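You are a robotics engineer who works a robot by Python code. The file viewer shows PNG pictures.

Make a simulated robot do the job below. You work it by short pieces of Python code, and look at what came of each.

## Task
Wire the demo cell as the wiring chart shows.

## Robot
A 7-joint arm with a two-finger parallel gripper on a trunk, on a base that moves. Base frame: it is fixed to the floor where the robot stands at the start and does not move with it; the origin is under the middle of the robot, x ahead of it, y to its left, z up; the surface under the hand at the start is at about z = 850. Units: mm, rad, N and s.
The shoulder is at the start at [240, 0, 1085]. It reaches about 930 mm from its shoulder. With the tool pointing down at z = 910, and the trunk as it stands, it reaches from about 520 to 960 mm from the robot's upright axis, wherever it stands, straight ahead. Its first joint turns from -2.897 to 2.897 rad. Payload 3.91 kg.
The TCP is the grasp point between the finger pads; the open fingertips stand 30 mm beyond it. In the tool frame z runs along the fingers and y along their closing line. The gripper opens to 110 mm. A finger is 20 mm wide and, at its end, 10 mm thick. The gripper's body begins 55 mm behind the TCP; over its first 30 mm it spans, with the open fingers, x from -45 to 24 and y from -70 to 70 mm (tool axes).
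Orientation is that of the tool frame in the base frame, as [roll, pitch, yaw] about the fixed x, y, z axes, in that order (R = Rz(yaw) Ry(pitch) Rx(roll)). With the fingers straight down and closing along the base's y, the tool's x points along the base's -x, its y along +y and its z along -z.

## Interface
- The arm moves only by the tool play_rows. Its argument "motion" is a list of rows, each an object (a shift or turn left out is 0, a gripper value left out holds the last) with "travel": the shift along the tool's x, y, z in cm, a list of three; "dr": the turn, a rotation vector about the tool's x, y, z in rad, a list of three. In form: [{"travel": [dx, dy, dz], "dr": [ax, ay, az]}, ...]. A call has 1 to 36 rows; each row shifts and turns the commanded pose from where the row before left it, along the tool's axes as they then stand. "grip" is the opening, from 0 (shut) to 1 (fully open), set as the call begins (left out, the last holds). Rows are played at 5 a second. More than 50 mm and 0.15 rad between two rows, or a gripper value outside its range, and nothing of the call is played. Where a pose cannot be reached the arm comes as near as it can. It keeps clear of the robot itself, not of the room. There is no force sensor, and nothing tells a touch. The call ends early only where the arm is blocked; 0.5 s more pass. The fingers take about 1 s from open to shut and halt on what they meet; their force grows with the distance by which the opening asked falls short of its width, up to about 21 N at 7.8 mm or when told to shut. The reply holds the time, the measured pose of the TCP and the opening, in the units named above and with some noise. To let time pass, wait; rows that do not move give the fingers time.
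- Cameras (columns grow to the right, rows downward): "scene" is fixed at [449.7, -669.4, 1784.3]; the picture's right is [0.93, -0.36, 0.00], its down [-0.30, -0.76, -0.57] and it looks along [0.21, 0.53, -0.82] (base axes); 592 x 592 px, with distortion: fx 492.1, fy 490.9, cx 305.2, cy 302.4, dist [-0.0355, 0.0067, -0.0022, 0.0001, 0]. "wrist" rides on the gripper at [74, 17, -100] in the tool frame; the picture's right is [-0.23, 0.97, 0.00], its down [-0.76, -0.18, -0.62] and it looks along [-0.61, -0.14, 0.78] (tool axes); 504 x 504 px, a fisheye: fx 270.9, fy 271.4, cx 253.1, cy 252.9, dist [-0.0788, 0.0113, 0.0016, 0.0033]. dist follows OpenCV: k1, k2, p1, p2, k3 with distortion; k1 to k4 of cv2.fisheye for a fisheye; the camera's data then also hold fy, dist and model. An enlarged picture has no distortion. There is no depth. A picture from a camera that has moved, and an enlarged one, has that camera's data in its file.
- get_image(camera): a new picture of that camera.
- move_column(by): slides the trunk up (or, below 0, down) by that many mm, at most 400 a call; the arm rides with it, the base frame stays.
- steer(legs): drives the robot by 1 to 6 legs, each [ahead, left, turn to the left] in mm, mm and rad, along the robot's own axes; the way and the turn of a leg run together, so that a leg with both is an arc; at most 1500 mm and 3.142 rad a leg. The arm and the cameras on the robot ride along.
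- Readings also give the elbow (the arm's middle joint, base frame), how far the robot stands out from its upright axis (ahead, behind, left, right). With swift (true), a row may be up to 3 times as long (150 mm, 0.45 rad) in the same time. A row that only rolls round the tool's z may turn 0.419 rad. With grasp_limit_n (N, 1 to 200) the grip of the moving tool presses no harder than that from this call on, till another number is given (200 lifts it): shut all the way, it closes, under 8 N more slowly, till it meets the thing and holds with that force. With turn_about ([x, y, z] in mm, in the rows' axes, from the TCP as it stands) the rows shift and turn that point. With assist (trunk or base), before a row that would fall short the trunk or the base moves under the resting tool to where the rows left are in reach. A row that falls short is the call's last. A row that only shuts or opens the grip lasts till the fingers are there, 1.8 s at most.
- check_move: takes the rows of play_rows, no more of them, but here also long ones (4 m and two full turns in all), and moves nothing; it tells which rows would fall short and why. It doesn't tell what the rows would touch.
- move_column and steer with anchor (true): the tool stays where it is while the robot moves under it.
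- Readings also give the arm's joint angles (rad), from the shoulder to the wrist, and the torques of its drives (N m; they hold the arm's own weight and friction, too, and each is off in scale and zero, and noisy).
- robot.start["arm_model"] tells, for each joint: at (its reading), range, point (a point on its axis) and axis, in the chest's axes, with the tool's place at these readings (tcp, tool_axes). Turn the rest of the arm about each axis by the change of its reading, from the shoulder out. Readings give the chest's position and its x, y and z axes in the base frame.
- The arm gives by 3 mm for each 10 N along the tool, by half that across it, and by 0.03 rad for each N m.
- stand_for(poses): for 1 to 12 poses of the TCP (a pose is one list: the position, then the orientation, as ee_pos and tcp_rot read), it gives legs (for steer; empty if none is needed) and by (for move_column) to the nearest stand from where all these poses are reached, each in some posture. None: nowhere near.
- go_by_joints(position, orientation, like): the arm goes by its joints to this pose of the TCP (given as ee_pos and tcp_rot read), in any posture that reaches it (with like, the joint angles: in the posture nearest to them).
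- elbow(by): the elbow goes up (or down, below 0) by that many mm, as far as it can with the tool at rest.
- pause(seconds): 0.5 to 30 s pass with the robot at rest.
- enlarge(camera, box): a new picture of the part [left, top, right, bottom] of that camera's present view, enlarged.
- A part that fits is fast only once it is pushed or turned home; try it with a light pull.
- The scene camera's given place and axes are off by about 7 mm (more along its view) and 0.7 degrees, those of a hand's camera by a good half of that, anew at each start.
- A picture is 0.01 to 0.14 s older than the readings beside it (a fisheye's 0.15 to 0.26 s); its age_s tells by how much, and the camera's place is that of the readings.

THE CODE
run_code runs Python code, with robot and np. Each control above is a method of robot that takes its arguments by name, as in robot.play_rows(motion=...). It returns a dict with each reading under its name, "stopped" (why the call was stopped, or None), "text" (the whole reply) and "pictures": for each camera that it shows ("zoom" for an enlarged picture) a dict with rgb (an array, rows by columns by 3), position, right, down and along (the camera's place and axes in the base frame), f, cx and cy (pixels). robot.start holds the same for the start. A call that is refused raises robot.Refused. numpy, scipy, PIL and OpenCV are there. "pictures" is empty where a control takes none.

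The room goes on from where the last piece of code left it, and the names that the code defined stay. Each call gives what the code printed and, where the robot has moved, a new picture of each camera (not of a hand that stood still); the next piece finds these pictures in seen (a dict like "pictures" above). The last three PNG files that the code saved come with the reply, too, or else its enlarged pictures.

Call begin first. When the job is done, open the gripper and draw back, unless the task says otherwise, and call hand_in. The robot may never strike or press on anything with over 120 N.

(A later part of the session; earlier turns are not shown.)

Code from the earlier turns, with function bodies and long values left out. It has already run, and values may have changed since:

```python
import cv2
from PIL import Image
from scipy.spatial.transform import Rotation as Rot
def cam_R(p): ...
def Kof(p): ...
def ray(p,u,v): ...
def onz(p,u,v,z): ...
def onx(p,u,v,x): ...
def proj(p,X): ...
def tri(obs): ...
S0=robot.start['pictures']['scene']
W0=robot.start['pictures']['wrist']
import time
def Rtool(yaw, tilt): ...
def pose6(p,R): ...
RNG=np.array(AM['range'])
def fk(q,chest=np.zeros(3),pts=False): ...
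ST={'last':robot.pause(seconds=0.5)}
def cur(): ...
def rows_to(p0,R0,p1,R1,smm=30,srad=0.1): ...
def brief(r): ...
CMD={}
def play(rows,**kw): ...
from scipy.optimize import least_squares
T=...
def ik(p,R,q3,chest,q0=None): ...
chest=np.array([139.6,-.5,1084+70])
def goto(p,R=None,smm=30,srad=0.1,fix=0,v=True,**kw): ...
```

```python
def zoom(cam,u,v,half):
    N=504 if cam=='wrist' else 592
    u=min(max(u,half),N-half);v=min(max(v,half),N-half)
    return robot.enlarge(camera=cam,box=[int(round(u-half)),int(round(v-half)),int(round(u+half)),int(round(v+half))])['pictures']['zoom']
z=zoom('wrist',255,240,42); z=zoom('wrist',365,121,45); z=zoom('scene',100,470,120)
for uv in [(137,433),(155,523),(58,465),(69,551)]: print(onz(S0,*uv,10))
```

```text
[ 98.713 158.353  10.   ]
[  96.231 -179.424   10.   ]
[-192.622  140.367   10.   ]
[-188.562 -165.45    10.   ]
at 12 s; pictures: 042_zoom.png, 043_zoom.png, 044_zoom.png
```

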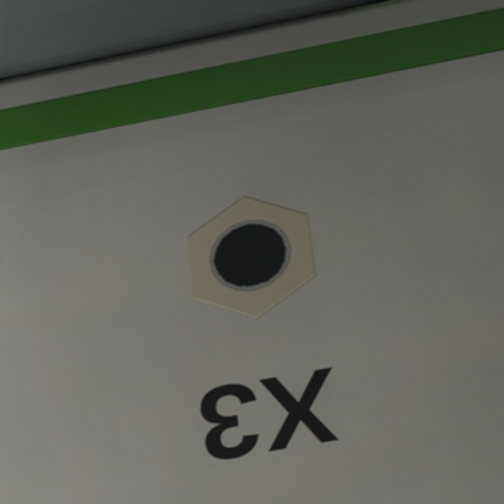

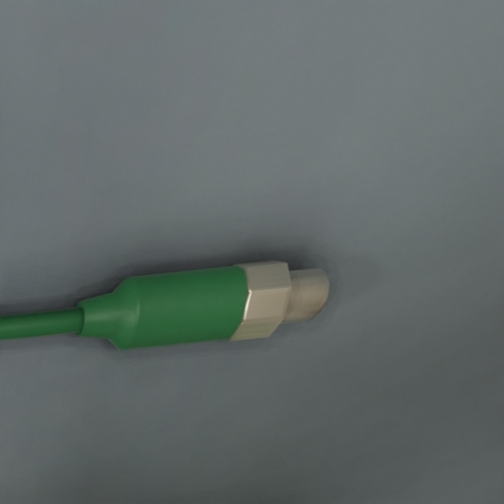

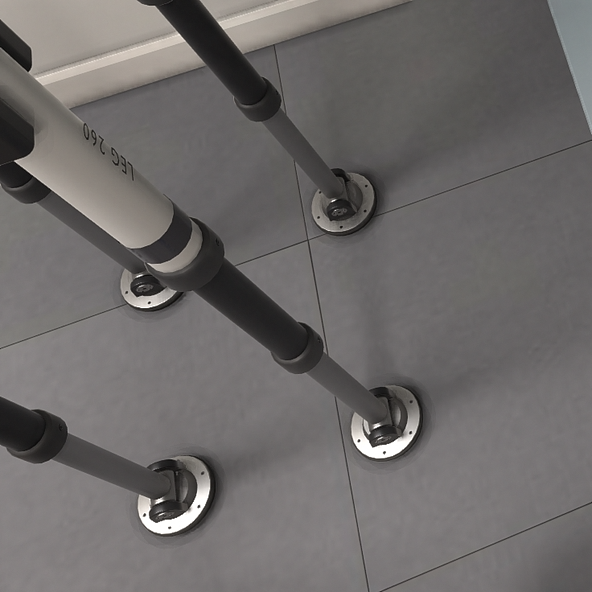

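```python
def gbj(p,R,like=None):
    kw=dict(position=[float(x) for x in p],orientation=[float(x) for x in Rot.from_matrix(R).as_euler('xyz')])
    if like is not None: kw['like']=[float(x) for x in like]
    r=robot.go_by_joints(**kw); ST['last']=r; CMD['p']=np.array(p,float);CMD['R']=R.copy(); print(brief(r)); return r
def play(rows,**kw):
    out=None
    for i in range(0,len(rows),36):
        out=robot.play_rows(motion=rows[i:i+36],**kw); ST['last']=out
        if out['stopped']:
            print('STOPPED',out['stopped'],out['text']); CMD['p'],CMD['R']=cur(); break
        for w in rows[i:i+36]:
            CMD['p']=CMD['p']+CMD['R']@np.array(w.get('travel',[0,0,0]))*10
            CMD['R']=CMD['R']@Rot.from_rotvec(w.get('dr',[0,0,0])).as_matrix()
    return out
def err():
    p,R=cur(); return p-CMD['p'],Rot.from_matrix(R@CMD['R'].T).as_rotvec()
def goto(p,R=None,smm=30,srad=0.1,v=True,settle=0,**kw):
    if R is None: R=CMD['R']
    rows=rows_to(CMD['p'],CMD['R'],p,R,smm,srad)+[{'travel':[0,0,0]}]*settle
    r=play(rows,**kw)
    if v: print(brief(r),'err',*err())
    return r
def wait(s=0.5,v=False):
    r=robot.pause(seconds=s); ST['last']=r
    if v: print(brief(r),'err',*err())
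    return r
gbj([760,-60,970],Rtool(0,0.4),like=ST['last']['joint angles'])
wait(0.5,True);wait(1,True)
goto([760,-60,960]);wait(0.5,True);wait(1,True);wait(2,True)
goto([760,-60,960]);goto([762,-60,960]);wait(0.5,True);goto([764,-60,960]);wait(0.5,True);goto([764,-59,960]);wait(0.5,True);goto([764,-59,961]);wait(0.5,True)
```

```text
t=12.8 pos=[761.1, -59.6, 970.5] rot=[3.14, 0.4, 3.139] w=110.1 q=[-0.873, 1.702, 1.464, 1.991, 1.772, 1.445, 2.0] elbow=[495.6, 249.3, 1135.4] stopped=None
t=13.3 pos=[760.7, -59.5, 970.7] rot=[3.14, 0.4, 3.139] w=110.1 q=[-0.873, 1.702, 1.464, 1.991, 1.77, 1.445, 2.0] elbow=[498.4, 252.6, 1136.6] stopped=None err [0.7 0.5 0.7] [ 0.001 -0.    -0.002]
t=14.3 pos=[760.7, -59.5, 970.7] rot=[3.14, 0.4, 3.139] w=110.1 q=[-0.873, 1.702, 1.464, 1.991, 1.77, 1.445, 2.0] elbow=[498.4, 252.6, 1136.6] stopped=None err [0.7 0.5 0.7] [ 0.001 -0.    -0.002]
t=14.9 pos=[759.9, -60.9, 959.7] rot=[3.14, 0.4, 3.139] w=110.1 q=[-0.873, 1.691, 1.482, 1.997, 1.787, 1.435, 1.993] elbow=[500.3, 251.2, 1131.8] stopped=None err [-0.1 -0.9 -0.3] [ 0.001 -0.    -0.002]
t=15.4 pos=[760.8, -59.5, 960.2] rot=[3.14, 0.4, 3.139] w=110.1 q=[-0.873, 1.689, 1.484, 1.998, 1.789, 1.433, 1.993] elbow=[500.3, 251.2, 1131.8] stopped=None err [0.8 0.5 0.2] [ 0.001 -0.    -0.002]
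t=16.4 pos=[760.8, -59.5, 960.3] rot=[3.14, 0.4, 3.139] w=110.1 q=[-0.873, 1.691, 1.484, 1.997, 1.789, 1.433, 1.993] elbow=[500.3, 251.2, 1131.8] stopped=None err [0.8 0.5 0.3] [ 0.001 -0.    -0.002]
t=18.4 pos=[760.8, -59.5, 960.2] rot=[3.14, 0.4, 3.139] w=110.1 q=[-0.873, 1.691, 1.484, 1.997, 1.789, 1.433, 1.993] elbow=[500.3, 251.2, 1131.8] stopped=None err [0.8 0.5 0.2] [ 0.001 -0.    -0.002]
t=18.7 pos=[760.8, -59.5, 960.2] rot=[3.14, 0.4, 3.139] w=110.1 q=[-0.873, 1.691, 1.484, 1.997, 1.789, 1.433, 1.993] elbow=[500.3, 251.2, 1131.8] stopped=None err [0.8 0.5 0.2] [ 0.001 -0.    -0.002]
t=19.4 pos=[762.6, -60.3, 960.7] rot=[3.14, 0.4, 3.139] w=110.1 q=[-0.869, 1.691, 1.484, 1.993, 1.787, 1.433, 1.995] elbow=[495.2, 249.7, 1132.9] stopped=None err [ 0.6 -0.3  0.7] [ 0.001 -0.    -0.002]
t=19.9 pos=[762.6, -60.4, 960.6] rot=[3.14, 0.4, 3.139] w=110.1 q=[-0.869, 1.691, 1.484, 1.993, 1.789, 1.433, 1.995] elbow=[495.2, 249.7, 1132.9] stopped=None err [ 0.6 -0.4  0.6] [ 0.001 -0.    -0.002]
t=20.4 pos=[763.5, -59.9, 959.7] rot=[3.14, 0.399, 3.139] w=110.1 q=[-0.867, 1.691, 1.484, 1.984, 1.787, 1.431, 2.0] elbow=[496.0, 250.8, 1130.8] stopped=None err [-0.5  0.1 -0.3] [ 0.001  0.001 -0.002]
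t=20.9 pos=[763.4, -60.0, 959.7] rot=[3.14, 0.4, 3.139] w=110.1 q=[-0.867, 1.691, 1.484, 1.984, 1.787, 1.431, 2.0] elbow=[496.0, 250.8, 1130.8] stopped=None err [-0.6  0.  -0.3] [ 0.001 -0.    -0.002]
t=21.5 pos=[762.0, -59.2, 960.7] rot=[3.14, 0.4, 3.139] w=110.1 q=[-0.871, 1.691, 1.484, 1.988, 1.787, 1.431, 2.0] elbow=[496.8, 249.3, 1131.9] stopped=None err [-2.  -0.2  0.7] [ 0.001 -0.    -0.002]
t=22.0 pos=[762.1, -59.3, 960.8] rot=[3.14, 0.4, 3.139] w=110.1 q=[-0.871, 1.691, 1.484, 1.988, 1.787, 1.431, 2.0] elbow=[496.8, 249.3, 1131.9] stopped=None err [-1.9 -0.3  0.8] [ 0.001 -0.    -0.002]
t=22.5 pos=[763.2, -59.0, 960.9] rot=[3.14, 0.4, 3.139] w=110.1 q=[-0.871, 1.691, 1.482, 1.988, 1.785, 1.433, 2.002] elbow=[496.8, 249.3, 1131.9] stopped=None err [-0.8  0.  -0.1] [ 0.001 -0.    -0.002]
t=23.0 pos=[763.2, -59.0, 960.9] rot=[3.14, 0.4, 3.139] w=110.1 q=[-0.871, 1.691, 1.482, 1.986, 1.785, 1.433, 2.002] elbow=[496.8, 249.3, 1131.9] stopped=None err [-0.8  0.  -0.1] [ 0.001 -0.    -0.002]
at 23 s; pictures: scene, wrist
```

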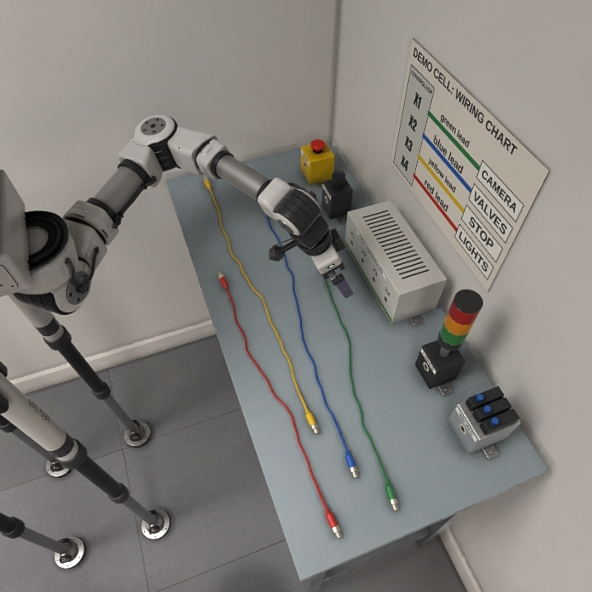

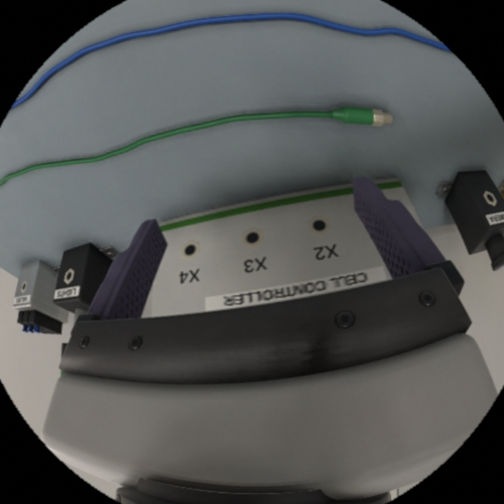

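```python
Wc=seen['wrist']
SOCK={n:onx(Wc,*uv,860) for n,uv in dict(X2=(319,226),X3=(252,238),X4=(191,250)).items()}
SOCK['X1']=2*SOCK['X2']-SOCK['X3']
SOCK['CAM']=onx(Wc,490,198,860);SOCK['LIG']=onx(Wc,69,275,860);SOCK['VAL']=onx(Wc,24,287,860)
print(SOCK)
def find_disc(z,X,rad=4.5):
    g=cv2.cvtColor(z['rgb'],cv2.COLOR_RGB2GRAY).astype(np.float32); g=cv2.GaussianBlur(g,(0,0),1.0)
    c=proj(z,X)[0]; d=np.linalg.norm(X-z['position']); rp=rad*z['f']/((X-z['position'])@z['along'])
    best=None
    for th in (35,45,55,65,80):
        n,lab,st,ce=cv2.connectedComponentsWithStats((g<th).astype(np.uint8))
        for i in range(1,n):
            A=st[i,4]
            if not 0.25*np.pi*rp**2<A<2.5*np.pi*rp**2: continue
            if np.linalg.norm(ce[i]-c)>4*rp: continue
            cs,_=cv2.findContours((lab==i).astype(np.uint8),cv2.RETR_EXTERNAL,cv2.CHAIN_APPROX_NONE)
            if len(cs[0])<10: continue
            e=cv2.fitEllipse(cs[0]); fill=A/(np.pi*(e[1][0]+1)*(e[1][1]+1)/4)
            if not 0.93<fill<1.07: continue
            if best is None or np.linalg.norm(ce[i]-c)<best[0]-rp: best=(np.linalg.norm(ce[i]-c),lab==i)
    if best is None: return None
    m=best[1].astype(np.uint8); inn=np.median(g[m>0]); k=max(2,int(rp*0.12))
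    ring=(cv2.dilate(m,np.ones((2*k+5,2*k+5)))>0)&~(cv2.dilate(m,np.ones((2*k+1,2*k+1)))>0)
    th=(inn+np.median(g[ring]))/2
    m2=((g<th)&(cv2.dilate(m,np.ones((2*k+3,2*k+3)))>0)).astype(np.uint8)
    cs,_=cv2.findContours(m2,cv2.RETR_EXTERNAL,cv2.CHAIN_APPROX_NONE); cc=max(cs,key=len)
    e=cv2.fitEllipse(cc); return e
OBS=[]
def visible(w,X):
    u,v=proj(w,X)[0]
    return (u-253)**2+(v-253)**2<215**2 and (X-w['position'])@w['along']>30,u,v
def look_sockets(names=None,tag=None):
    wait(1.0); w=robot.get_image(camera='wrist')['pictures']['wrist']; p,R=cur(); out=[]
    for n in (names or SOCK):
        ok,u,v=visible(w,SOCK[n])
        if not ok: continue
        z=zoom('wrist',u,v,42); e=find_disc(z,SOCK[n])
        if e is None: continue
        o=dict(n=n,z=z,uv=np.array(e[0]),e=e,p=p,R=R,tag=tag if tag is not None else ST['last']['time'],q=ST['last']['joint angles']); OBS.append(o); out.append(o)
    print([(o['n'],np.round(o['uv']-proj(o['z'],SOCK[o['n']])[0],0).tolist()) for o in out])
    return out
def Rt(yaw,tilt,roll=0): return Rtool(yaw,tilt)@Rot.from_euler('x',roll).as_matrix()
look_sockets()
for p,R in [([770,-110,930],Rt(0,0.5)),([770,-10,930],Rt(0,0.5)),([720,-60,930],Rt(0,0.8)),([740,-140,960],Rt(0.5,0.5)),([740,20,960],Rt(-0.4,0.5)),([760,-60,950],Rt(0,0.5,0.35)),([760,-60,950],Rt(0,0.5,-0.35))]:
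    goto(p,R); look_sockets()
```

```text
{'X2': array([860.   , -12.828, 895.412]), 'X3': array([860.   , -74.404, 894.851]), 'X4': array([ 860.   , -134.306,  894.733]), 'X1': array([860.   ,  48.747, 895.974]), 'CAM': array([860.   , 213.494, 895.596]), 'LIG': array([ 860.   , -319.089,  892.652]), 'VAL': array([ 860.   , -459.894,  894.806])}
[('X2', [3.0, -2.0]), ('X3', [5.0, -0.0]), ('X4', [-4.0, 1.0]), ('LIG', [-1.0, 4.0])]
t=24.9 pos=[769.3, -110.1, 932.4] rot=[3.137, 0.504, 3.138] w=110.1 q=[-0.756, 1.67, 1.571, 2.009, 1.965, 1.384, 1.834] elbow=[522.2, 219.7, 1127.1] stopped=None err [-0.7 -0.1  2.4] [ 0.004 -0.004 -0.001]
[('X3', [8.0, 1.0]), ('X4', [-4.0, 4.0]), ('X1', [4.0, -2.0]), ('LIG', [-2.0, 7.0])]
t=27.1 pos=[769.6, -9.2, 930.9] rot=[-3.14, 0.503, 3.14] w=110.1 q=[-1.009, 1.644, 1.566, 2.058, 1.951, 1.3, 2.028] elbow=[459.3, 284.2, 1118.7] stopped=None err [-0.4  0.8  0.9] [-0.001 -0.003 -0.002]
[('X2', [-15.0, -2.0]), ('X3', [-12.0, -0.0]), ('X1', [-16.0, -5.0]), ('LIG', [-6.0, 3.0])]
t=29.3 pos=[719.9, -61.8, 931.1] rot=[-3.135, 0.804, -3.135] w=110.1 q=[-0.998, 1.623, 1.634, 2.363, 2.381, 1.363, 1.653] elbow=[461.1, 278.9, 1100.8] stopped=None err [-0.1 -1.8  1.1] [-0.005 -0.004  0.002]
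[('X2', [-7.0, 4.0]), ('X3', [-4.0, 6.0]), ('X4', [-9.0, 6.0]), ('LIG', [2.0, 6.0])]
t=32.0 pos=[738.5, -140.3, 959.4] rot=[-3.136, 0.501, -2.639] w=110.1 q=[-0.569, 1.721, 1.524, 1.97, 1.894, 1.712, 1.265] elbow=[554.9, 161.9, 1142.2] stopped=None err [-1.5 -0.3 -0.6] [-0.004 -0.003 -0.   ]
[('X2', [-3.0, -2.0]), ('X3', [-2.0, -2.0]), ('X4', [-10.0, -3.0]), ('X1', [-3.0, -3.0]), ('LIG', [-4.0, 1.0])]
t=35.5 pos=[740.2, 21.6, 959.8] rot=[3.14, 0.504, 2.741] w=110.1 q=[-1.199, 1.592, 1.442, 2.108, 1.738, 1.234, 2.597] elbow=[403.1, 321.3, 1101.0] stopped=None err [ 0.2  1.6 -0.2] [-0.    -0.004  0.   ]
[('X2', [-11.0, 1.0]), ('X3', [-7.0, 3.0]), ('X4', [-9.0, 4.0]), ('X1', [-15.0, 1.0])]
t=37.8 pos=[761.3, -59.8, 948.7] rot=[-2.794, 0.501, 3.141] w=110.1 q=[-1.047, 1.497, 1.449, 2.068, 1.803, 1.154, 2.183] elbow=[448.3, 294.9, 1065.5] stopped=None err [ 1.3  0.2 -1.3] [ 0.002 -0.001  0.001]
[('X2', [4.0, -1.0]), ('X3', [6.0, 2.0]), ('X4', [-2.0, 2.0]), ('LIG', [1.0, 6.0]), ('VAL', [1.0, -1.0])]
t=40.7 pos=[759.5, -60.3, 950.7] rot=[2.795, 0.5, 3.139] w=110.1 q=[-0.709, 1.803, 1.632, 2.004, 1.944, 1.637, 1.754] elbow=[530.1, 201.1, 1164.3] stopped=None err [-0.5 -0.3  0.7] [-0.003  0.    -0.004]
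[('X2', [-11.0, -6.0]), ('X3', [-10.0, -5.0]), ('X1', [-10.0, -6.0]), ('CAM', [-5.0, -1.0])]
at 42 s; pictures: scene, wrist, 125_zoom.png, 126_zoom.png, 127_zoom.png
```

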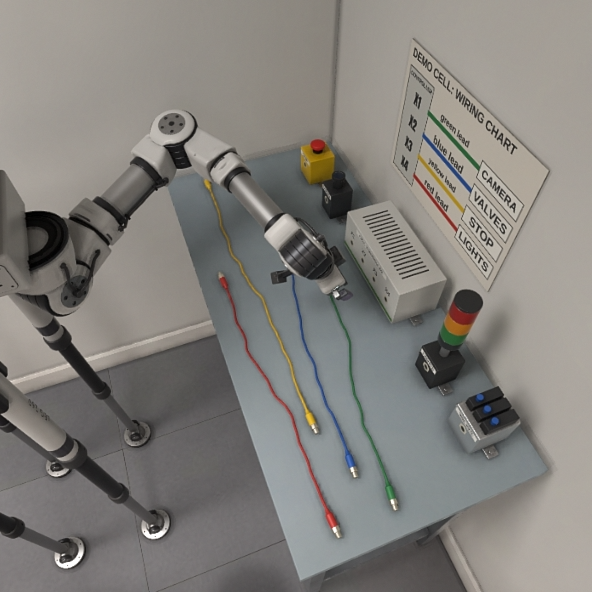

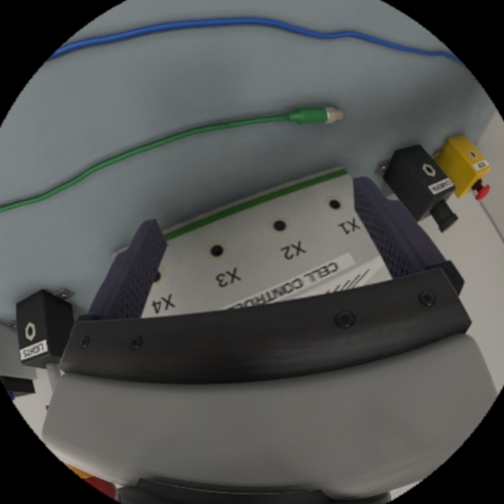

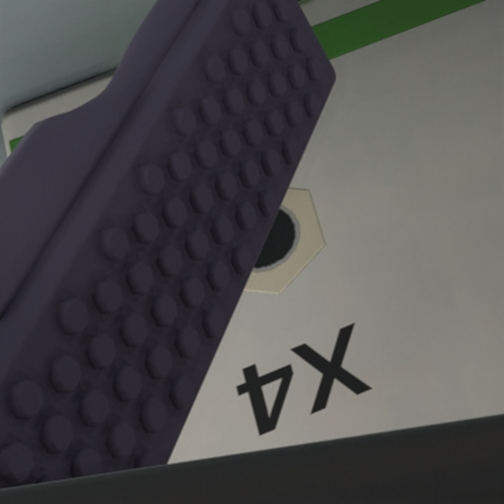

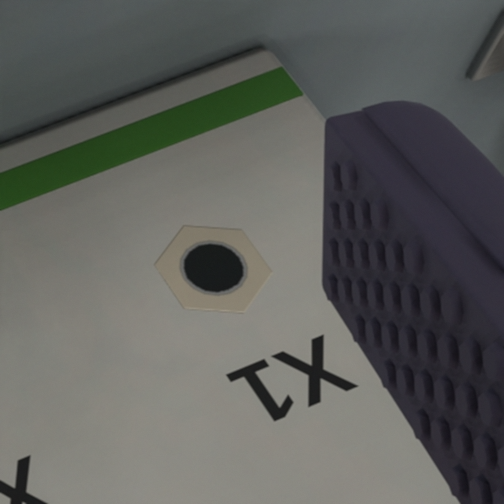

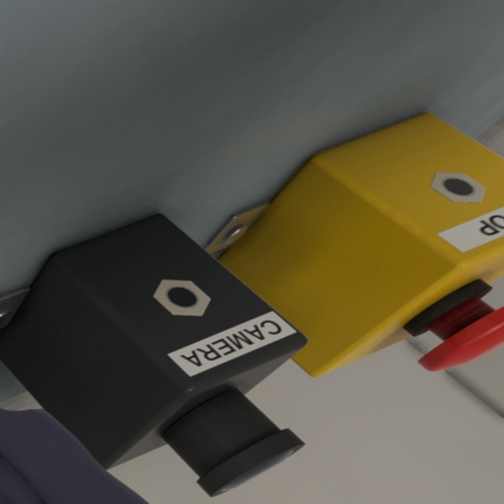

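```python
SOCK['STO']=onx(seen['wrist'],473,154,860); print(SOCK['STO'])
for p,R in [([700,-60,1020],Rt(0.3,0.5,-0.2)),([680,-100,1000],Rt(0,0.6)),([740,-100,1000],Rt(0.9,0.3)),([770,-60,990],Rt(0,0.2)),([770,60,950],Rt(0.3,0.45)),([770,170,950],Rt(0.4,0.45)),([760,-150,960],Rt(0,0.45)),([770,-310,940],Rt(0,0.45)),([760,-400,950],Rt(0,0.45)),([770,-450,940],Rt(0,0.45))]:
    goto(p,R); look_sockets()
```

```text
[860.    368.56  894.482]
t=43.0 pos=[697.9, -60.0, 1019.9] rot=[2.943, 0.5, -2.844] w=110.1 q=[-0.78, 1.862, 1.414, 2.115, 1.723, 1.789, 1.489] elbow=[506.5, 215.6, 1193.0] stopped=None err [-2.1  0.  -0.1] [-0.001 -0.    -0.003]
[('X2', [-10.0, -4.0]), ('X3', [-8.0, -4.0]), ('X1', [-11.0, -4.0]), ('STO', [-5.0, 4.0])]
t=45.5 pos=[678.3, -101.1, 1000.0] rot=[-3.138, 0.6, -3.141] w=110.1 q=[-0.892, 1.731, 1.375, 2.332, 1.916, 1.529, 1.677] elbow=[491.3, 252.4, 1148.3] stopped=None err [-1.7 -1.1  0. ] [-0.003 -0.    -0.001]
[('X2', [1.0, -4.0]), ('X3', [4.0, -3.0]), ('X4', [-1.0, -2.0]), ('LIG', [4.0, 3.0]), ('VAL', [0.0, -2.0])]
t=49.0 pos=[739.3, -101.1, 999.6] rot=[3.136, 0.303, -2.244] w=110.1 q=[-0.625, 1.798, 1.464, 1.822, 1.585, 1.772, 1.059] elbow=[545.4, 176.0, 1170.2] stopped=None err [-0.7 -1.1 -0.4] [ 0.006  0.002 -0.001]
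[('X2', [-5.0, -2.0]), ('X3', [-4.0, -1.0]), ('X4', [-10.0, -5.0]), ('X1', [-6.0, -3.0])]
t=52.4 pos=[770.0, -59.5, 989.1] rot=[-3.14, 0.207, 3.139] w=110.1 q=[-0.791, 1.698, 1.408, 1.803, 1.585, 1.59, 2.124] elbow=[514.5, 227.3, 1138.4] stopped=None err [ 0.   0.5 -0.9] [-0.002 -0.007 -0.003]
[('X2', [-14.0, -2.0]), ('X3', [-10.0, -1.0]), ('X4', [-14.0, 0.0]), ('LIG', [-4.0, 3.0])]
t=54.9 pos=[770.3, 59.7, 951.1] rot=[-3.137, 0.447, -2.846] w=110.1 q=[-1.084, 1.644, 1.496, 2.002, 1.894, 1.452, 1.904] elbow=[439.3, 301.5, 1115.5] stopped=None err [ 0.3 -0.3  1.1] [-0.005  0.002 -0.006]
[('X3', [-21.0, -3.0]), ('X4', [-21.0, -3.0]), ('X1', [-33.0, -6.0]), ('STO', [-12.0, 3.0])]
t=57.2 pos=[770.7, 168.1, 949.6] rot=[3.139, 0.454, -2.746] w=110.1 q=[-1.257, 1.607, 1.492, 1.927, 1.908, 1.415, 2.053] elbow=[384.4, 332.8, 1109.5] stopped=None err [ 0.7 -1.9 -0.4] [ 0.004 -0.003 -0.003]
[('X2', [-31.0, -7.0]), ('X1', [-43.0, -11.0]), ('CAM', [-57.0, -7.0])]
t=60.9 pos=[761.6, -149.7, 959.9] rot=[3.138, 0.45, -3.139] w=110.1 q=[-0.646, 1.67, 1.482, 1.953, 1.881, 1.506, 1.822] elbow=[547.2, 189.0, 1124.3] stopped=None err [ 1.6  0.3 -0.1] [0.003 0.    0.004]
[('X3', [3.0, 4.0]), ('X4', [-4.0, 6.0]), ('X1', [-2.0, 1.0]), ('VAL', [-1.0, -1.0])]
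t=63.6 pos=[769.3, -310.3, 941.5] rot=[3.136, 0.449, -3.139] w=110.1 q=[-0.209, 1.663, 1.555, 1.649, 1.925, 1.527, 1.691] elbow=[596.7, 42.1, 1119.8] stopped=None err [-0.7 -0.3  1.5] [0.005 0.001 0.005]
[('X4', [12.0, 0.0]), ('LIG', [27.0, 8.0])]
t=66.1 pos=[757.9, -400.2, 950.6] rot=[3.139, 0.449, 3.141] w=110.1 q=[0.031, 1.663, 1.553, 1.433, 1.929, 1.557, 1.677] elbow=[598.3, -44.2, 1118.8] stopped=None err [-2.1 -0.2  0.6] [0.002 0.001 0.001]
[('VAL', [18.0, -3.0])]
t=68.0 pos=[768.0, -447.6, 939.6] rot=[3.136, 0.448, -3.141] w=110.1 q=[0.185, 1.649, 1.58, 1.223, 1.937, 1.524, 1.724] elbow=[586.3, -98.1, 1114.6] stopped=None err [-2.   2.4 -0.4] [0.005 0.002 0.003]
[('LIG', [45.0, 6.0]), ('VAL', [32.0, 2.0])]
at 69 s; pictures: scene, wrist, 199_zoom.png, 203_zoom.png, 204_zoom.png
```

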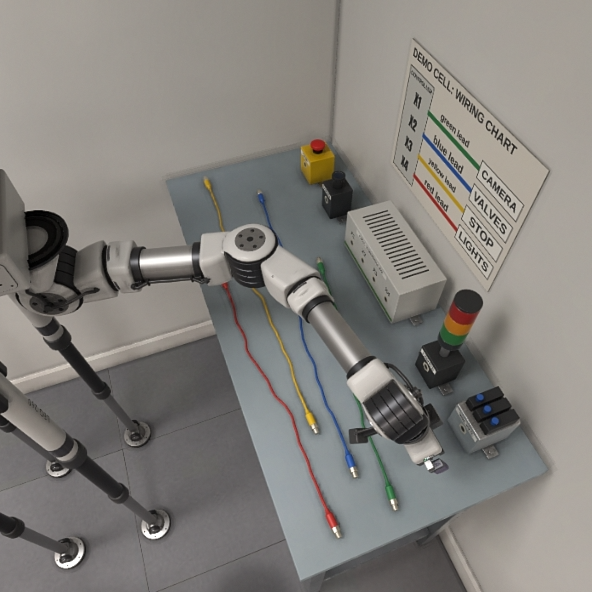

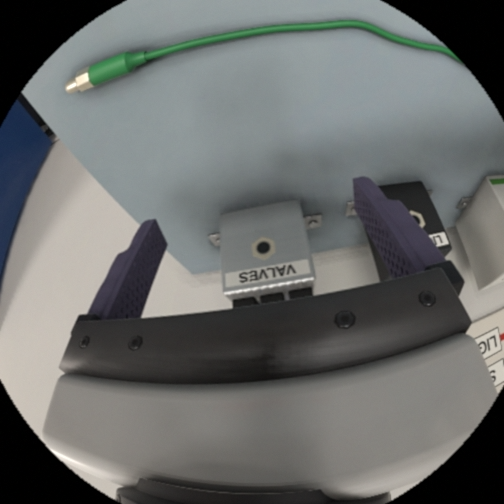

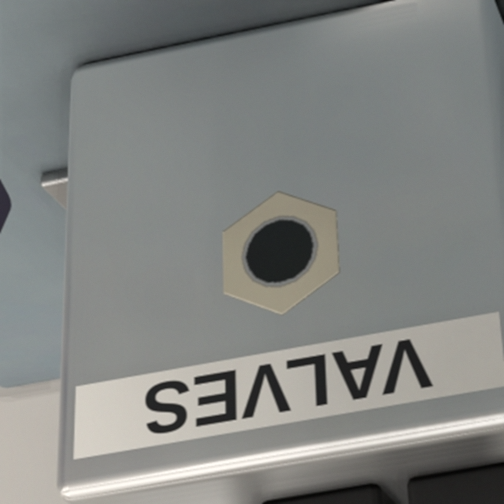

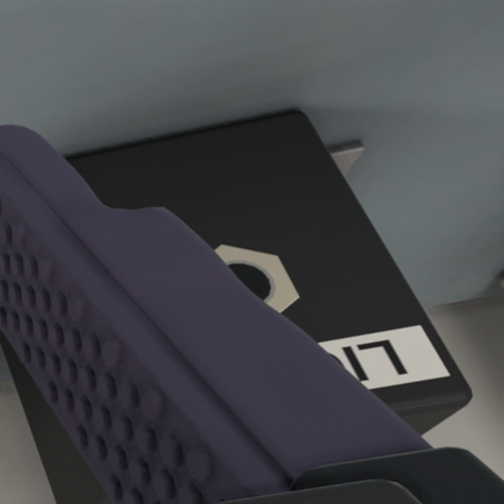

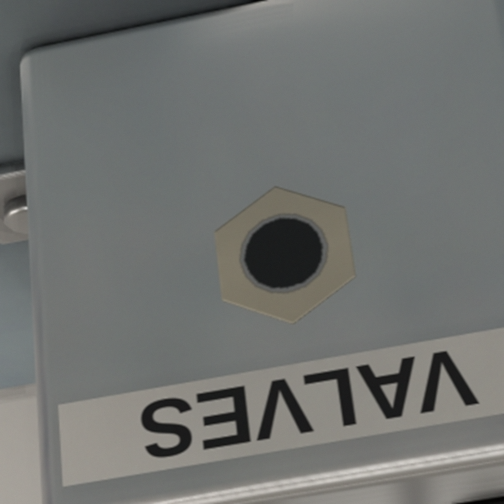

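```python
def corr(pic,x):
    # x: rotation vector and shift in the camera's own axes
    Rn=cam_R(pic); U,_,Vt=np.linalg.svd(Rn); Rn=U@Vt
    Rc=Rn@Rot.from_rotvec(x[:3]).as_matrix(); q=dict(pic)
    q['position']=np.array(pic['position'])+Rn@x[3:6]; q['right'],q['down'],q['along']=Rc.T; return q
def bundle(obs,sig_p=0.5,sig_r=0.002,x0=None):
    names=sorted(set(o['n'] for o in obs)); tags=sorted(set(o['tag'] for o in obs))
    def f(x,ret=False):
        res=[]; he=x[:6]; Xs=x[6:6+3*len(names)].reshape(-1,3); D=x[6+3*len(names):].reshape(-1,6)
        for o in obs:
            c=corr(o['z'],he); d=D[tags.index(o['tag'])]; X=Xs[names.index(o['n'])]
            Xl=Rot.from_rotvec(-d[:3]).apply(X-o['p']-d[3:])+o['p']
            res.append((proj(c,Xl)[0]-o['uv'])/0.7)
        if ret: return np.array(res)*0.7,he,Xs,D
        return np.r_[np.ravel(res),he[:3]/0.01,he[3:]/5,(D[:,:3]/sig_r).ravel(),(D[:,3:]/sig_p).ravel()]
    xi=np.r_[np.zeros(6),np.ravel([SOCK[n] for n in names]),np.zeros(6*len(tags))]
    s=least_squares(f,xi,loss='soft_l1',f_scale=2,x_scale='jac',max_nfev=15)
    res,he,Xs,D=f(s.x,True); C=np.linalg.inv(s.jac.T@s.jac)
    print('he',he,'+-',np.sqrt(np.diag(C))[:6]); print('rms',res.std(),'max',abs(res).max())
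    for i,n in enumerate(names): print(n,Xs[i],np.sqrt(np.diag(C))[6+3*i:9+3*i],sum(o['n']==n for o in obs))
    print('pose sd',D.std(0))
    return he,dict(zip(names,Xs)),D,res
t0=time.time()
he,Xs,D,res=bundle(OBS); print(D*[1000,1000,1000,1,1,1]); print(time.time()-t0)
```

```text
he [ 0.     0.    -0.     0.2   -0.009  0.701] +- [0.002 0.002 0.001 0.727 1.096 0.864]
rms 2.062273697389976 max 19.450897158025555
CAM [860.039 211.21  895.723] [2.157 2.332 1.618] 2
LIG [ 860.387 -318.381  893.823] [0.982 0.896 1.204] 10
STO [862.525 368.874 894.616] [12.181 19.945  7.238] 2
VAL [ 860.081 -458.828  894.807] [1.434 1.412 1.374] 5
X1 [859.375  47.691 895.695] [0.815 0.733 1.103] 10
X2 [859.666 -13.084 895.287] [0.669 0.691 1.08 ] 12
X3 [859.973 -73.953 894.926] [0.603 0.679 1.079] 14
X4 [ 859.915 -134.905  894.806] [0.615 0.678 1.086] 12
pose sd [0.001 0.001 0.003 0.361 1.693 0.4  ]
[[ 0.063  0.334 -0.662  0.01  -0.344 -0.074]
 [ 1.14   1.555 -0.962  0.287 -0.374 -0.331]
 [ 1.527 -1.122  1.262  0.475  1.205  0.131]
 [ 0.861  1.096  0.695 -0.651  0.769 -0.472]
 [ 0.072 -0.98   1.212  0.196  0.322  0.183]
 [ 2.662 -0.129  2.898  0.25   0.697 -0.008]
 [-0.12   0.829 -0.927 -0.199 -0.58  -0.108]
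 [ 0.708 -1.927 -0.013  0.283  0.667  0.894]
 [ 0.883 -1.439  2.668  0.132  0.865  0.442]
 [-0.852 -0.656 -0.922  0.073 -0.324  0.173]
 [-0.969 -0.345  2.619 -0.013  0.513  0.11 ]
 [ 1.787 -0.862  1.694  0.15   1.209  0.187]
 [ 1.659 -0.589  6.326  0.642  2.55   0.178]
 [ 1.694 -1.096  8.971  0.822  4.48   0.809]
 [-0.876  1.997  0.754 -0.209 -0.021 -0.436]
 [-1.915  1.638 -3.145 -0.215 -2.543 -0.358]
 [-1.269  0.004 -3.567 -0.301 -1.633  0.187]
 [-3.415  2.79  -3.895 -0.42  -3.255 -0.645]]
18.94929027557373
at 69 s; pictures: none, as the robot has not moved
```

```python
OBS=[o for i,o in enumerate(OBS) if not(i==len(OBS)-2 and o['n']=='LIG')]
def bundle(obs,sig_p=0.5,sig_r=0.002,sig=0.7,v=True):
    names=sorted(set(o['n'] for o in obs)); tags=sorted(set(o['tag'] for o in obs))
    Rn=np.array([(lambda U,S,V:U@V)(*np.linalg.svd(cam_R(o['z']))) for o in obs]); Pn=np.array([o['z']['position'] for o in obs]); Tp=np.array([o['p'] for o in obs])
    F=np.array([[o['z']['f']] for o in obs]); Cc=np.array([[o['z']['cx'],o['z']['cy']] for o in obs]); UV=np.array([o['uv'] for o in obs])
    ni=np.array([names.index(o['n']) for o in obs]); ti=np.array([tags.index(o['tag']) for o in obs])
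    def f(x,ret=False):
        he=x[:6]; Xs=x[6:6+3*len(names)].reshape(-1,3); D=x[6+3*len(names):].reshape(-1,6)
        Xl=Rot.from_rotvec(-D[ti,:3]).apply(Xs[ni]-Tp-D[ti,3:])+Tp
        Xc=Rot.from_rotvec(-he[:3]).apply(np.einsum('nij,ni->nj',Rn,Xl-Pn)-he[3:])
        res=Xc[:,:2]/Xc[:,2:]*F+Cc-UV
        if ret: return res,he,Xs,D
        return np.r_[res.ravel()/sig,he[:3]/0.01,he[3:]/5,(D[:,:3]/sig_r).ravel(),(D[:,3:]/sig_p).ravel()]
    xi=np.r_[np.zeros(6),np.ravel([SOCK[n] for n in names]),np.zeros(6*len(tags))]
    s=least_squares(f,xi,method='lm',x_scale='jac')
    res,he,Xs,D=f(s.x,True); C=np.linalg.inv(s.jac.T@s.jac)
    if v:
        print('he mrad',he[:3]*1000,he[3:],'+-',np.sqrt(np.diag(C))[:6]*[1000,1000,1000,1,1,1]); print('rms',res.std(),'max',abs(res).max(),'cost',2*s.cost,'n',res.size)
        for i,n in enumerate(names): print(n,Xs[i],np.sqrt(np.diag(C))[6+3*i:9+3*i],sum(o['n']==n for o in obs))
        print('pose sd',D.std(0)*[1000,1000,1000,1,1,1])
    return he,dict(zip(names,Xs)),D,res
he,Xs,D,res=bundle(OBS); print(D*[1000,1000,1000,1,1,1])
he,Xs,D,res=bundle(OBS,0.1,0.0005)
for o,r_ in zip(OBS,res):
    if abs(r_).max()>1.5: print(o['n'],o['tag'],r_)
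```

```text
he mrad [ 5.498  0.781 -5.059] [-0.317 -0.083  5.208] +- [1.933 1.825 1.074 0.614 0.9   0.578]
rms 0.17969895813422493 max 0.5233945348848295 cost 61.41821994103641 n 132
CAM [857.359 203.866 894.488] [1.239 0.833 1.112] 2
LIG [ 860.737 -315.492  893.383] [0.801 0.628 0.958] 9
STO [862.491 362.928 890.423] [ 9.441 15.367  5.834] 2
VAL [ 861.412 -456.094  893.194] [0.985 0.714 1.047] 5
X1 [858.361  44.751 894.099] [0.644 0.58  0.891] 10
X2 [858.785 -15.075 893.977] [0.545 0.59  0.874] 12
X3 [859.148 -74.986 893.883] [0.5   0.596 0.869] 14
X4 [ 859.586 -134.971  893.761] [0.51  0.591 0.874] 12
pose sd [0.869 0.781 0.909 0.402 0.528 0.363]
[[-0.749  0.347 -0.992  0.306 -1.193 -0.439]
 [ 1.25   0.241 -0.095  0.366 -0.472 -0.317]
 [ 0.998 -0.37   0.012 -0.019 -0.188  0.273]
 [ 1.155  1.475 -1.608 -0.892  0.509 -0.419]
 [ 0.255 -0.824  0.819  0.185  0.376  0.326]
 [-0.18  -0.242 -0.148  0.004 -0.028  0.125]
 [-0.647  0.695  0.13  -0.133 -0.515 -0.37 ]
 [ 0.646 -1.42  -1.27   0.541 -0.336  0.587]
 [-2.198 -0.867 -0.725  0.509  0.208 -0.059]
 [ 1.266 -1.134 -0.803  0.504 -0.571  0.1  ]
 [-1.277  0.356  0.195 -0.009 -0.236 -0.181]
 [ 0.284 -0.553 -0.177 -0.418  1.134  0.829]
 [-0.162  0.626  2.308 -0.299  0.053 -0.265]
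 [ 0.034  0.143  1.121  0.092  0.393 -0.164]
 [-0.109  0.972  0.503 -0.788  0.703 -0.083]
 [-0.056 -0.631  0.49   0.136  0.159  0.359]
 [ 0.11  -0.46   0.66   0.193  0.295  0.173]
 [-0.152  0.917 -0.469 -0.279 -0.289 -0.475]]
he mrad [ 4.445  2.037 -4.865] [ 0.006 -0.208  5.059] +- [0.731 0.69  0.367 0.24  0.303 0.159]
rms 0.9597038734591256 max 3.566434771938276 cost 606.1394823272913 n 132
CAM [856.399 203.916 895.269] [0.499 0.305 0.393] 2
LIG [ 861.212 -315.084  893.335] [0.266 0.223 0.294] 9
STO [854.12  349.958 896.458] [5.81  9.489 3.559] 2
VAL [ 861.917 -455.527  893.394] [0.336 0.227 0.326] 5
X1 [857.93   45.326 894.547] [0.205 0.187 0.271] 10
X2 [858.488 -14.405 894.316] [0.168 0.188 0.263] 12
X3 [859.13  -74.288 894.097] [0.155 0.191 0.261] 14
X4 [ 859.73  -134.309  893.93 ] [0.158 0.193 0.263] 12
pose sd [0.528 0.72  0.76  0.146 0.289 0.195]
X2 24.0 [-2.939 -0.281]
X3 24.0 [-2.198 -0.153]
X2 30.3 [ 1.94  -0.802]
LIG 30.3 [-2.722 -1.087]
STO 44.0 [-1.672 -0.545]
X2 53.4 [ 3.566 -0.717]
X3 53.4 [2.262 0.235]
LIG 53.4 [-2.281  0.75 ]
X1 55.9 [-0.139 -1.687]
X3 61.9 [ 1.663 -1.526]
X1 61.9 [ 1.695 -0.846]
VAL 61.9 [-1.555  0.357]
VAL 67.1 [1.632 1.188]
at 69 s; pictures: none, as the robot has not moved
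```

```python
HE,Xs,D,res=bundle(OBS,0.5,0.001,0.3)
SOCK.update(Xs)
def C(p): return corr(p,HE)
def rect(pic,o,ex,ey,w,h,s=10,grid=5,lab=True):
    # picture of the plane through o; ex to the right, ey down; w,h in mm
    o=np.array(o,float);ex=np.array(ex,float);ey=np.array(ey,float)
    a=(np.arange(int(w*s))+.5)/s-w/2;b=(np.arange(int(h*s))+.5)/s-h/2
    A,B=np.meshgrid(a,b); X=o+A[...,None]*ex+B[...,None]*ey
    uv=proj(pic,X.reshape(-1,3)).reshape(A.shape+(2,)).astype(np.float32)
    im=cv2.remap(pic['rgb'],uv[...,0],uv[...,1],cv2.INTER_CUBIC)
    if grid:
        ov=im.copy()
        for t in np.arange(-int(w/2/grid),int(w/2/grid)+1)*grid:
            x=int(round((t+w/2)*s-.5)); cv2.line(ov,(x,0),(x,im.shape[0]),(255,0,255) if t==0 else (255,255,255),1)
        for t in np.arange(-int(h/2/grid),int(h/2/grid)+1)*grid:
            y=int(round((t+h/2)*s-.5)); cv2.line(ov,(0,y),(im.shape[1],y),(255,0,255) if t==0 else (255,255,255),1)
        im=cv2.addWeighted(im,.7,ov,.3,0)
        if lab:
            for t in np.arange(-int(w/2/grid/2),int(w/2/grid/2)+1)*grid*2: cv2.putText(im,'%d'%t,(int((t+w/2)*s)+2,12),0,.4,(255,255,0),1)
            for t in np.arange(-int(h/2/grid/2),int(h/2/grid/2)+1)*grid*2: cv2.putText(im,'%d'%t,(2,int((t+h/2)*s)-2),0,.4,(255,255,0),1)
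    return im
def save(im,n): Image.fromarray(np.ascontiguousarray(im)).save(n+'.png')
o=OBS[-1]; zz=zoom('wrist',264,235,70)
save(np.hstack([rect(C(o['z']),SOCK['VAL'],[0,-1,0],[0,0,-1],30,50,16),rect(C(zz),SOCK['VAL'],[0,-1,0],[0,0,-1],100,100,8)]),'a')
goto([730,-500,950],Rt(0,0.0)); wait(1)
w=C(robot.get_image(camera='wrist')['pictures']['wrist'])
G=onz(C(seen['wrist']),105,72,857);print(G)
z1=C(zoom('wrist',*proj(w,G)[0],60))
save(rect(z1,G,[0,-1,0],[-1,0,0],80,50,12),'b')
```

```text
he mrad [ 6.121 -0.376 -5.101] [-0.424  0.208  5.283] +- [1.055 1.24  0.829 0.497 0.766 0.507]
rms 0.1172836252984151 max 0.34072531401625383 cost 101.39695231799588 n 132
CAM [858.022 203.903 894.186] [0.835 0.677 0.892] 2
LIG [ 860.348 -315.702  893.685] [0.585 0.521 0.827] 9
STO [864.621 365.136 889.173] [4.304 6.953 2.737] 2
VAL [ 861.016 -456.404  893.408] [0.729 0.597 0.888] 5
X1 [858.766  44.374 893.985] [0.519 0.482 0.797] 10
X2 [859.004 -15.526 893.974] [0.468 0.48  0.787] 12
X3 [859.196 -75.455 893.969] [0.447 0.48  0.785] 14
X4 [ 859.483 -135.41   893.919] [0.45  0.479 0.787] 12
pose sd [0.761 0.265 0.68  0.518 0.588 0.46 ]
t=70.4 pos=[729.7, -499.2, 952.2] rot=[-3.14, -0.002, 3.14] w=110.1 q=[0.457, 1.63, 1.442, 0.681, 1.634, 1.698, 2.005] elbow=[547.2, -189.4, 1113.1] stopped=None err [-0.3  0.8  2.2] [-0.002  0.002 -0.002]
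[ 692.175 -509.648  857.   ]
at 71 s; pictures: scene, wrist, a.png, b.png
```

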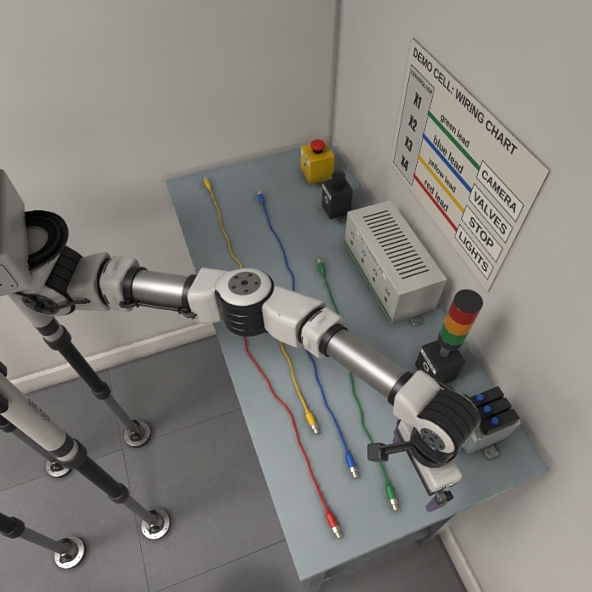

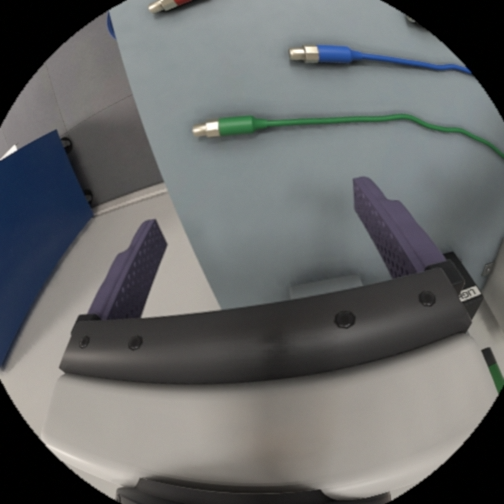

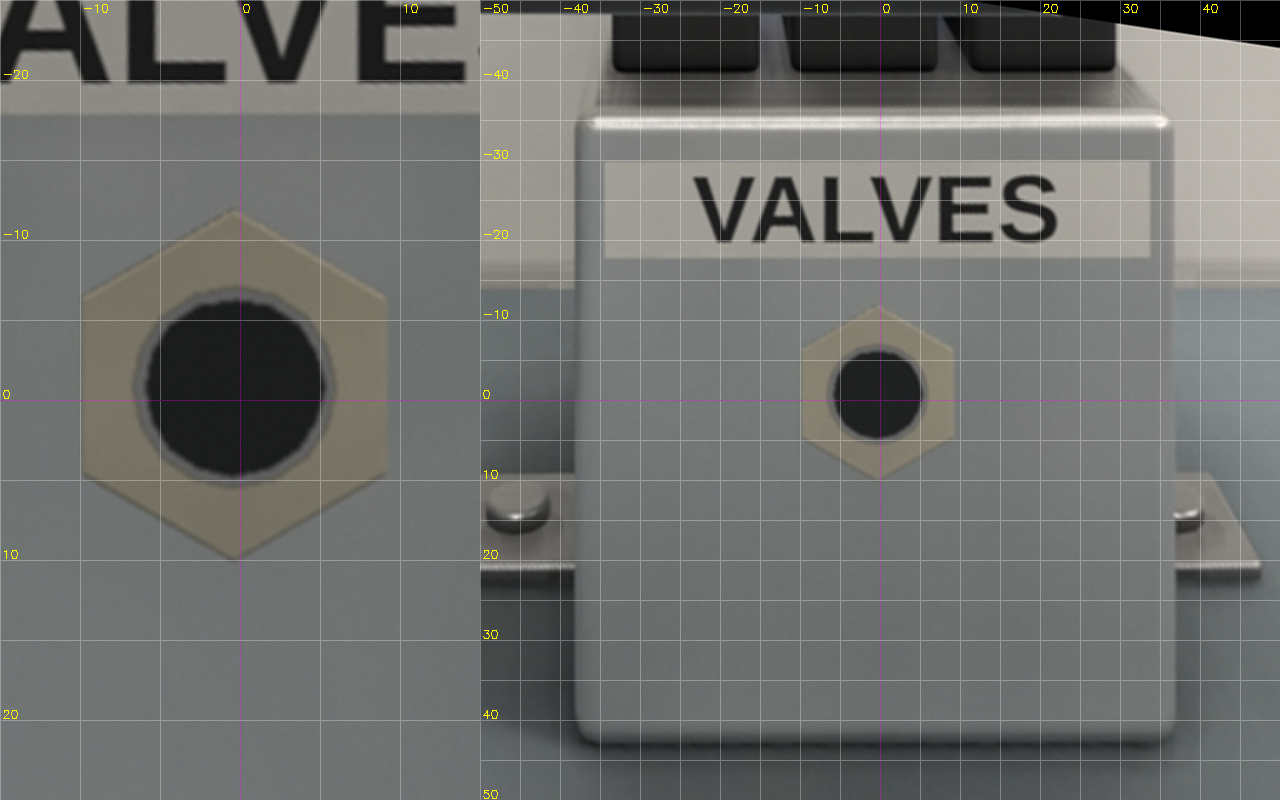

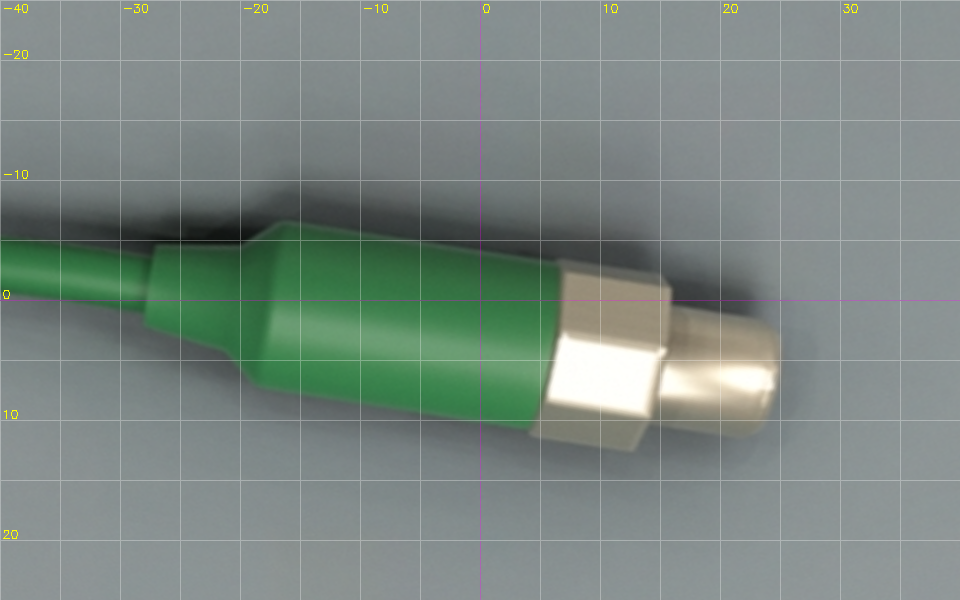

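```python
za=zoom('scene',425,440,80); pa,Ra=cur()
goto([700,-330,990],Rt(0,0.3)); wait(1)
zb=zoom('scene',350,345,80); pb,Rb=cur()
zc=zoom('scene',450,335,60)
```

```text
t=73.1 pos=[699.2, -330.7, 989.6] rot=[-3.141, 0.304, 3.137] w=110.1 q=[-0.169, 1.674, 1.408, 1.707, 1.752, 1.702, 1.632] elbow=[598.3, 24.7, 1128.2] stopped=None err [-0.8 -0.7 -0.4] [-0.001 -0.004 -0.005]
at 74 s; pictures: scene, wrist, 212_zoom.png, 215_zoom.png, 216_zoom.png
```

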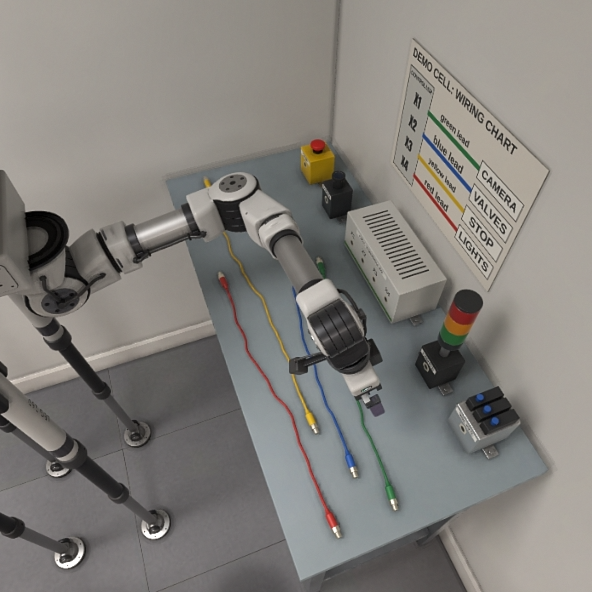

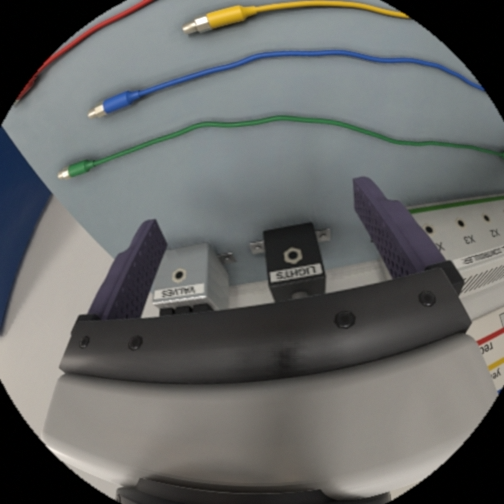

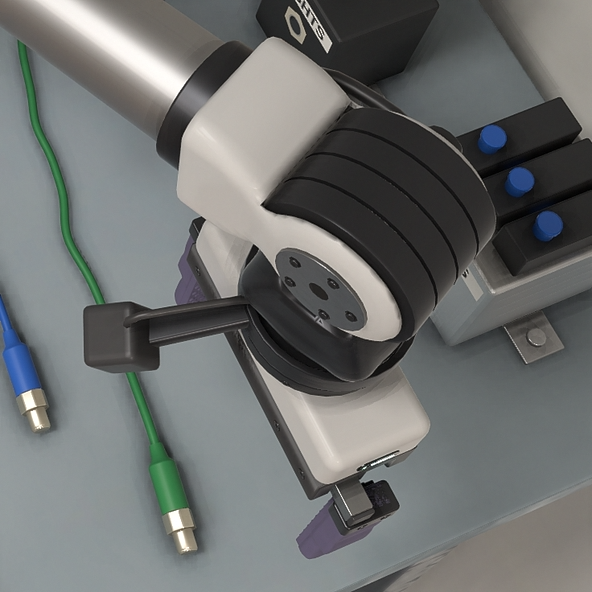

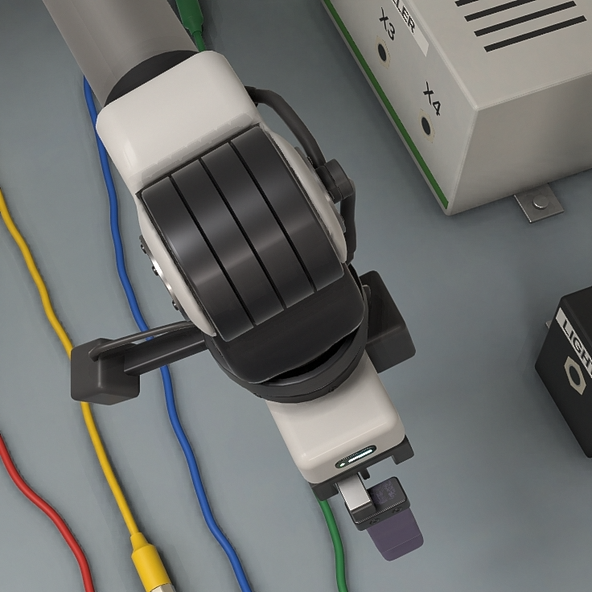

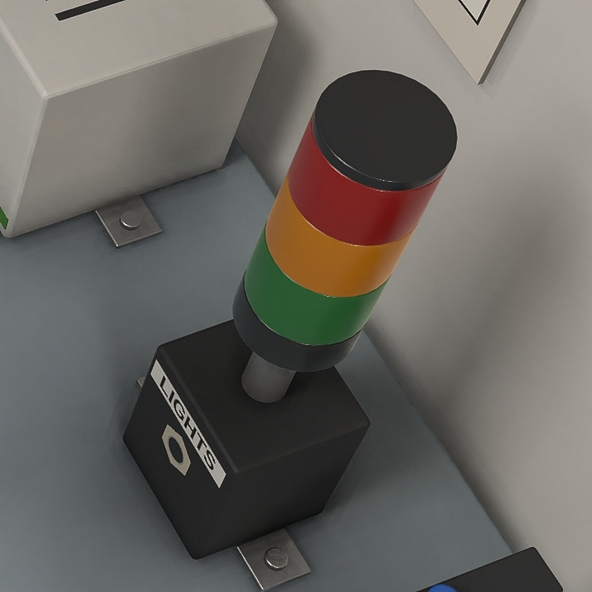

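```python
w=C(robot.get_image(camera='wrist')['pictures']['wrist'])
tips={'g-':G+np.array([-6.8,-24.3,0])}
ims=[];ims2=[]
for n,uv in {'b-':(90,115),'y-':(185,30)}.items():
    X=onz(w,*uv,857); z=C(zoom('wrist',*uv,42)); tips[n]=X; ims.append(rect(z,X,[0,-1,0],[-1,0,0],40,30,10)); print(n,X)
ims.append(rect(z1,tips['g-'],[0,-1,0],[-1,0,0],40,30,10))
SZ={}
for n in ['b-','y-','g-']:
    z=zoom('scene',*proj(S0,tips[n])[0],49); SZ[n]=z; ims2.append(rect(z,tips[n]+[-15,-8,0],[0,-1,0],[-1,0,0],40,30,10))
save(np.vstack([np.hstack(ims),np.hstack(ims2)]),'a')
ims=[]
for n in SOCK:
    z=zoom('scene',*proj(S0,SOCK[n]+[-10,-10,0])[0],49); SZ[n]=z
    c=proj(z,SOCK[n]+[-10,-10,0])[0].astype(int); ims.append(cv2.resize(z['rgb'][c[1]-50:c[1]+50,c[0]-50:c[0]+50],None,fx=3,fy=3,interpolation=cv2.INTER_CUBIC)); print(n,c-50)
save(np.vstack([np.hstack(ims[:4]),np.hstack(ims[4:])]),'b')
```

```text
b- [ 645.615 -455.862  857.   ]
y- [ 611.176 -352.252  857.   ]
X2 [243 245]
X3 [245 243]
X4 [245 247]
X1 [246 246]
CAM [246 248]
LIG [246 247]
VAL [245 243]
STO [244 248]
at 74 s; pictures: a.png, b.png
```

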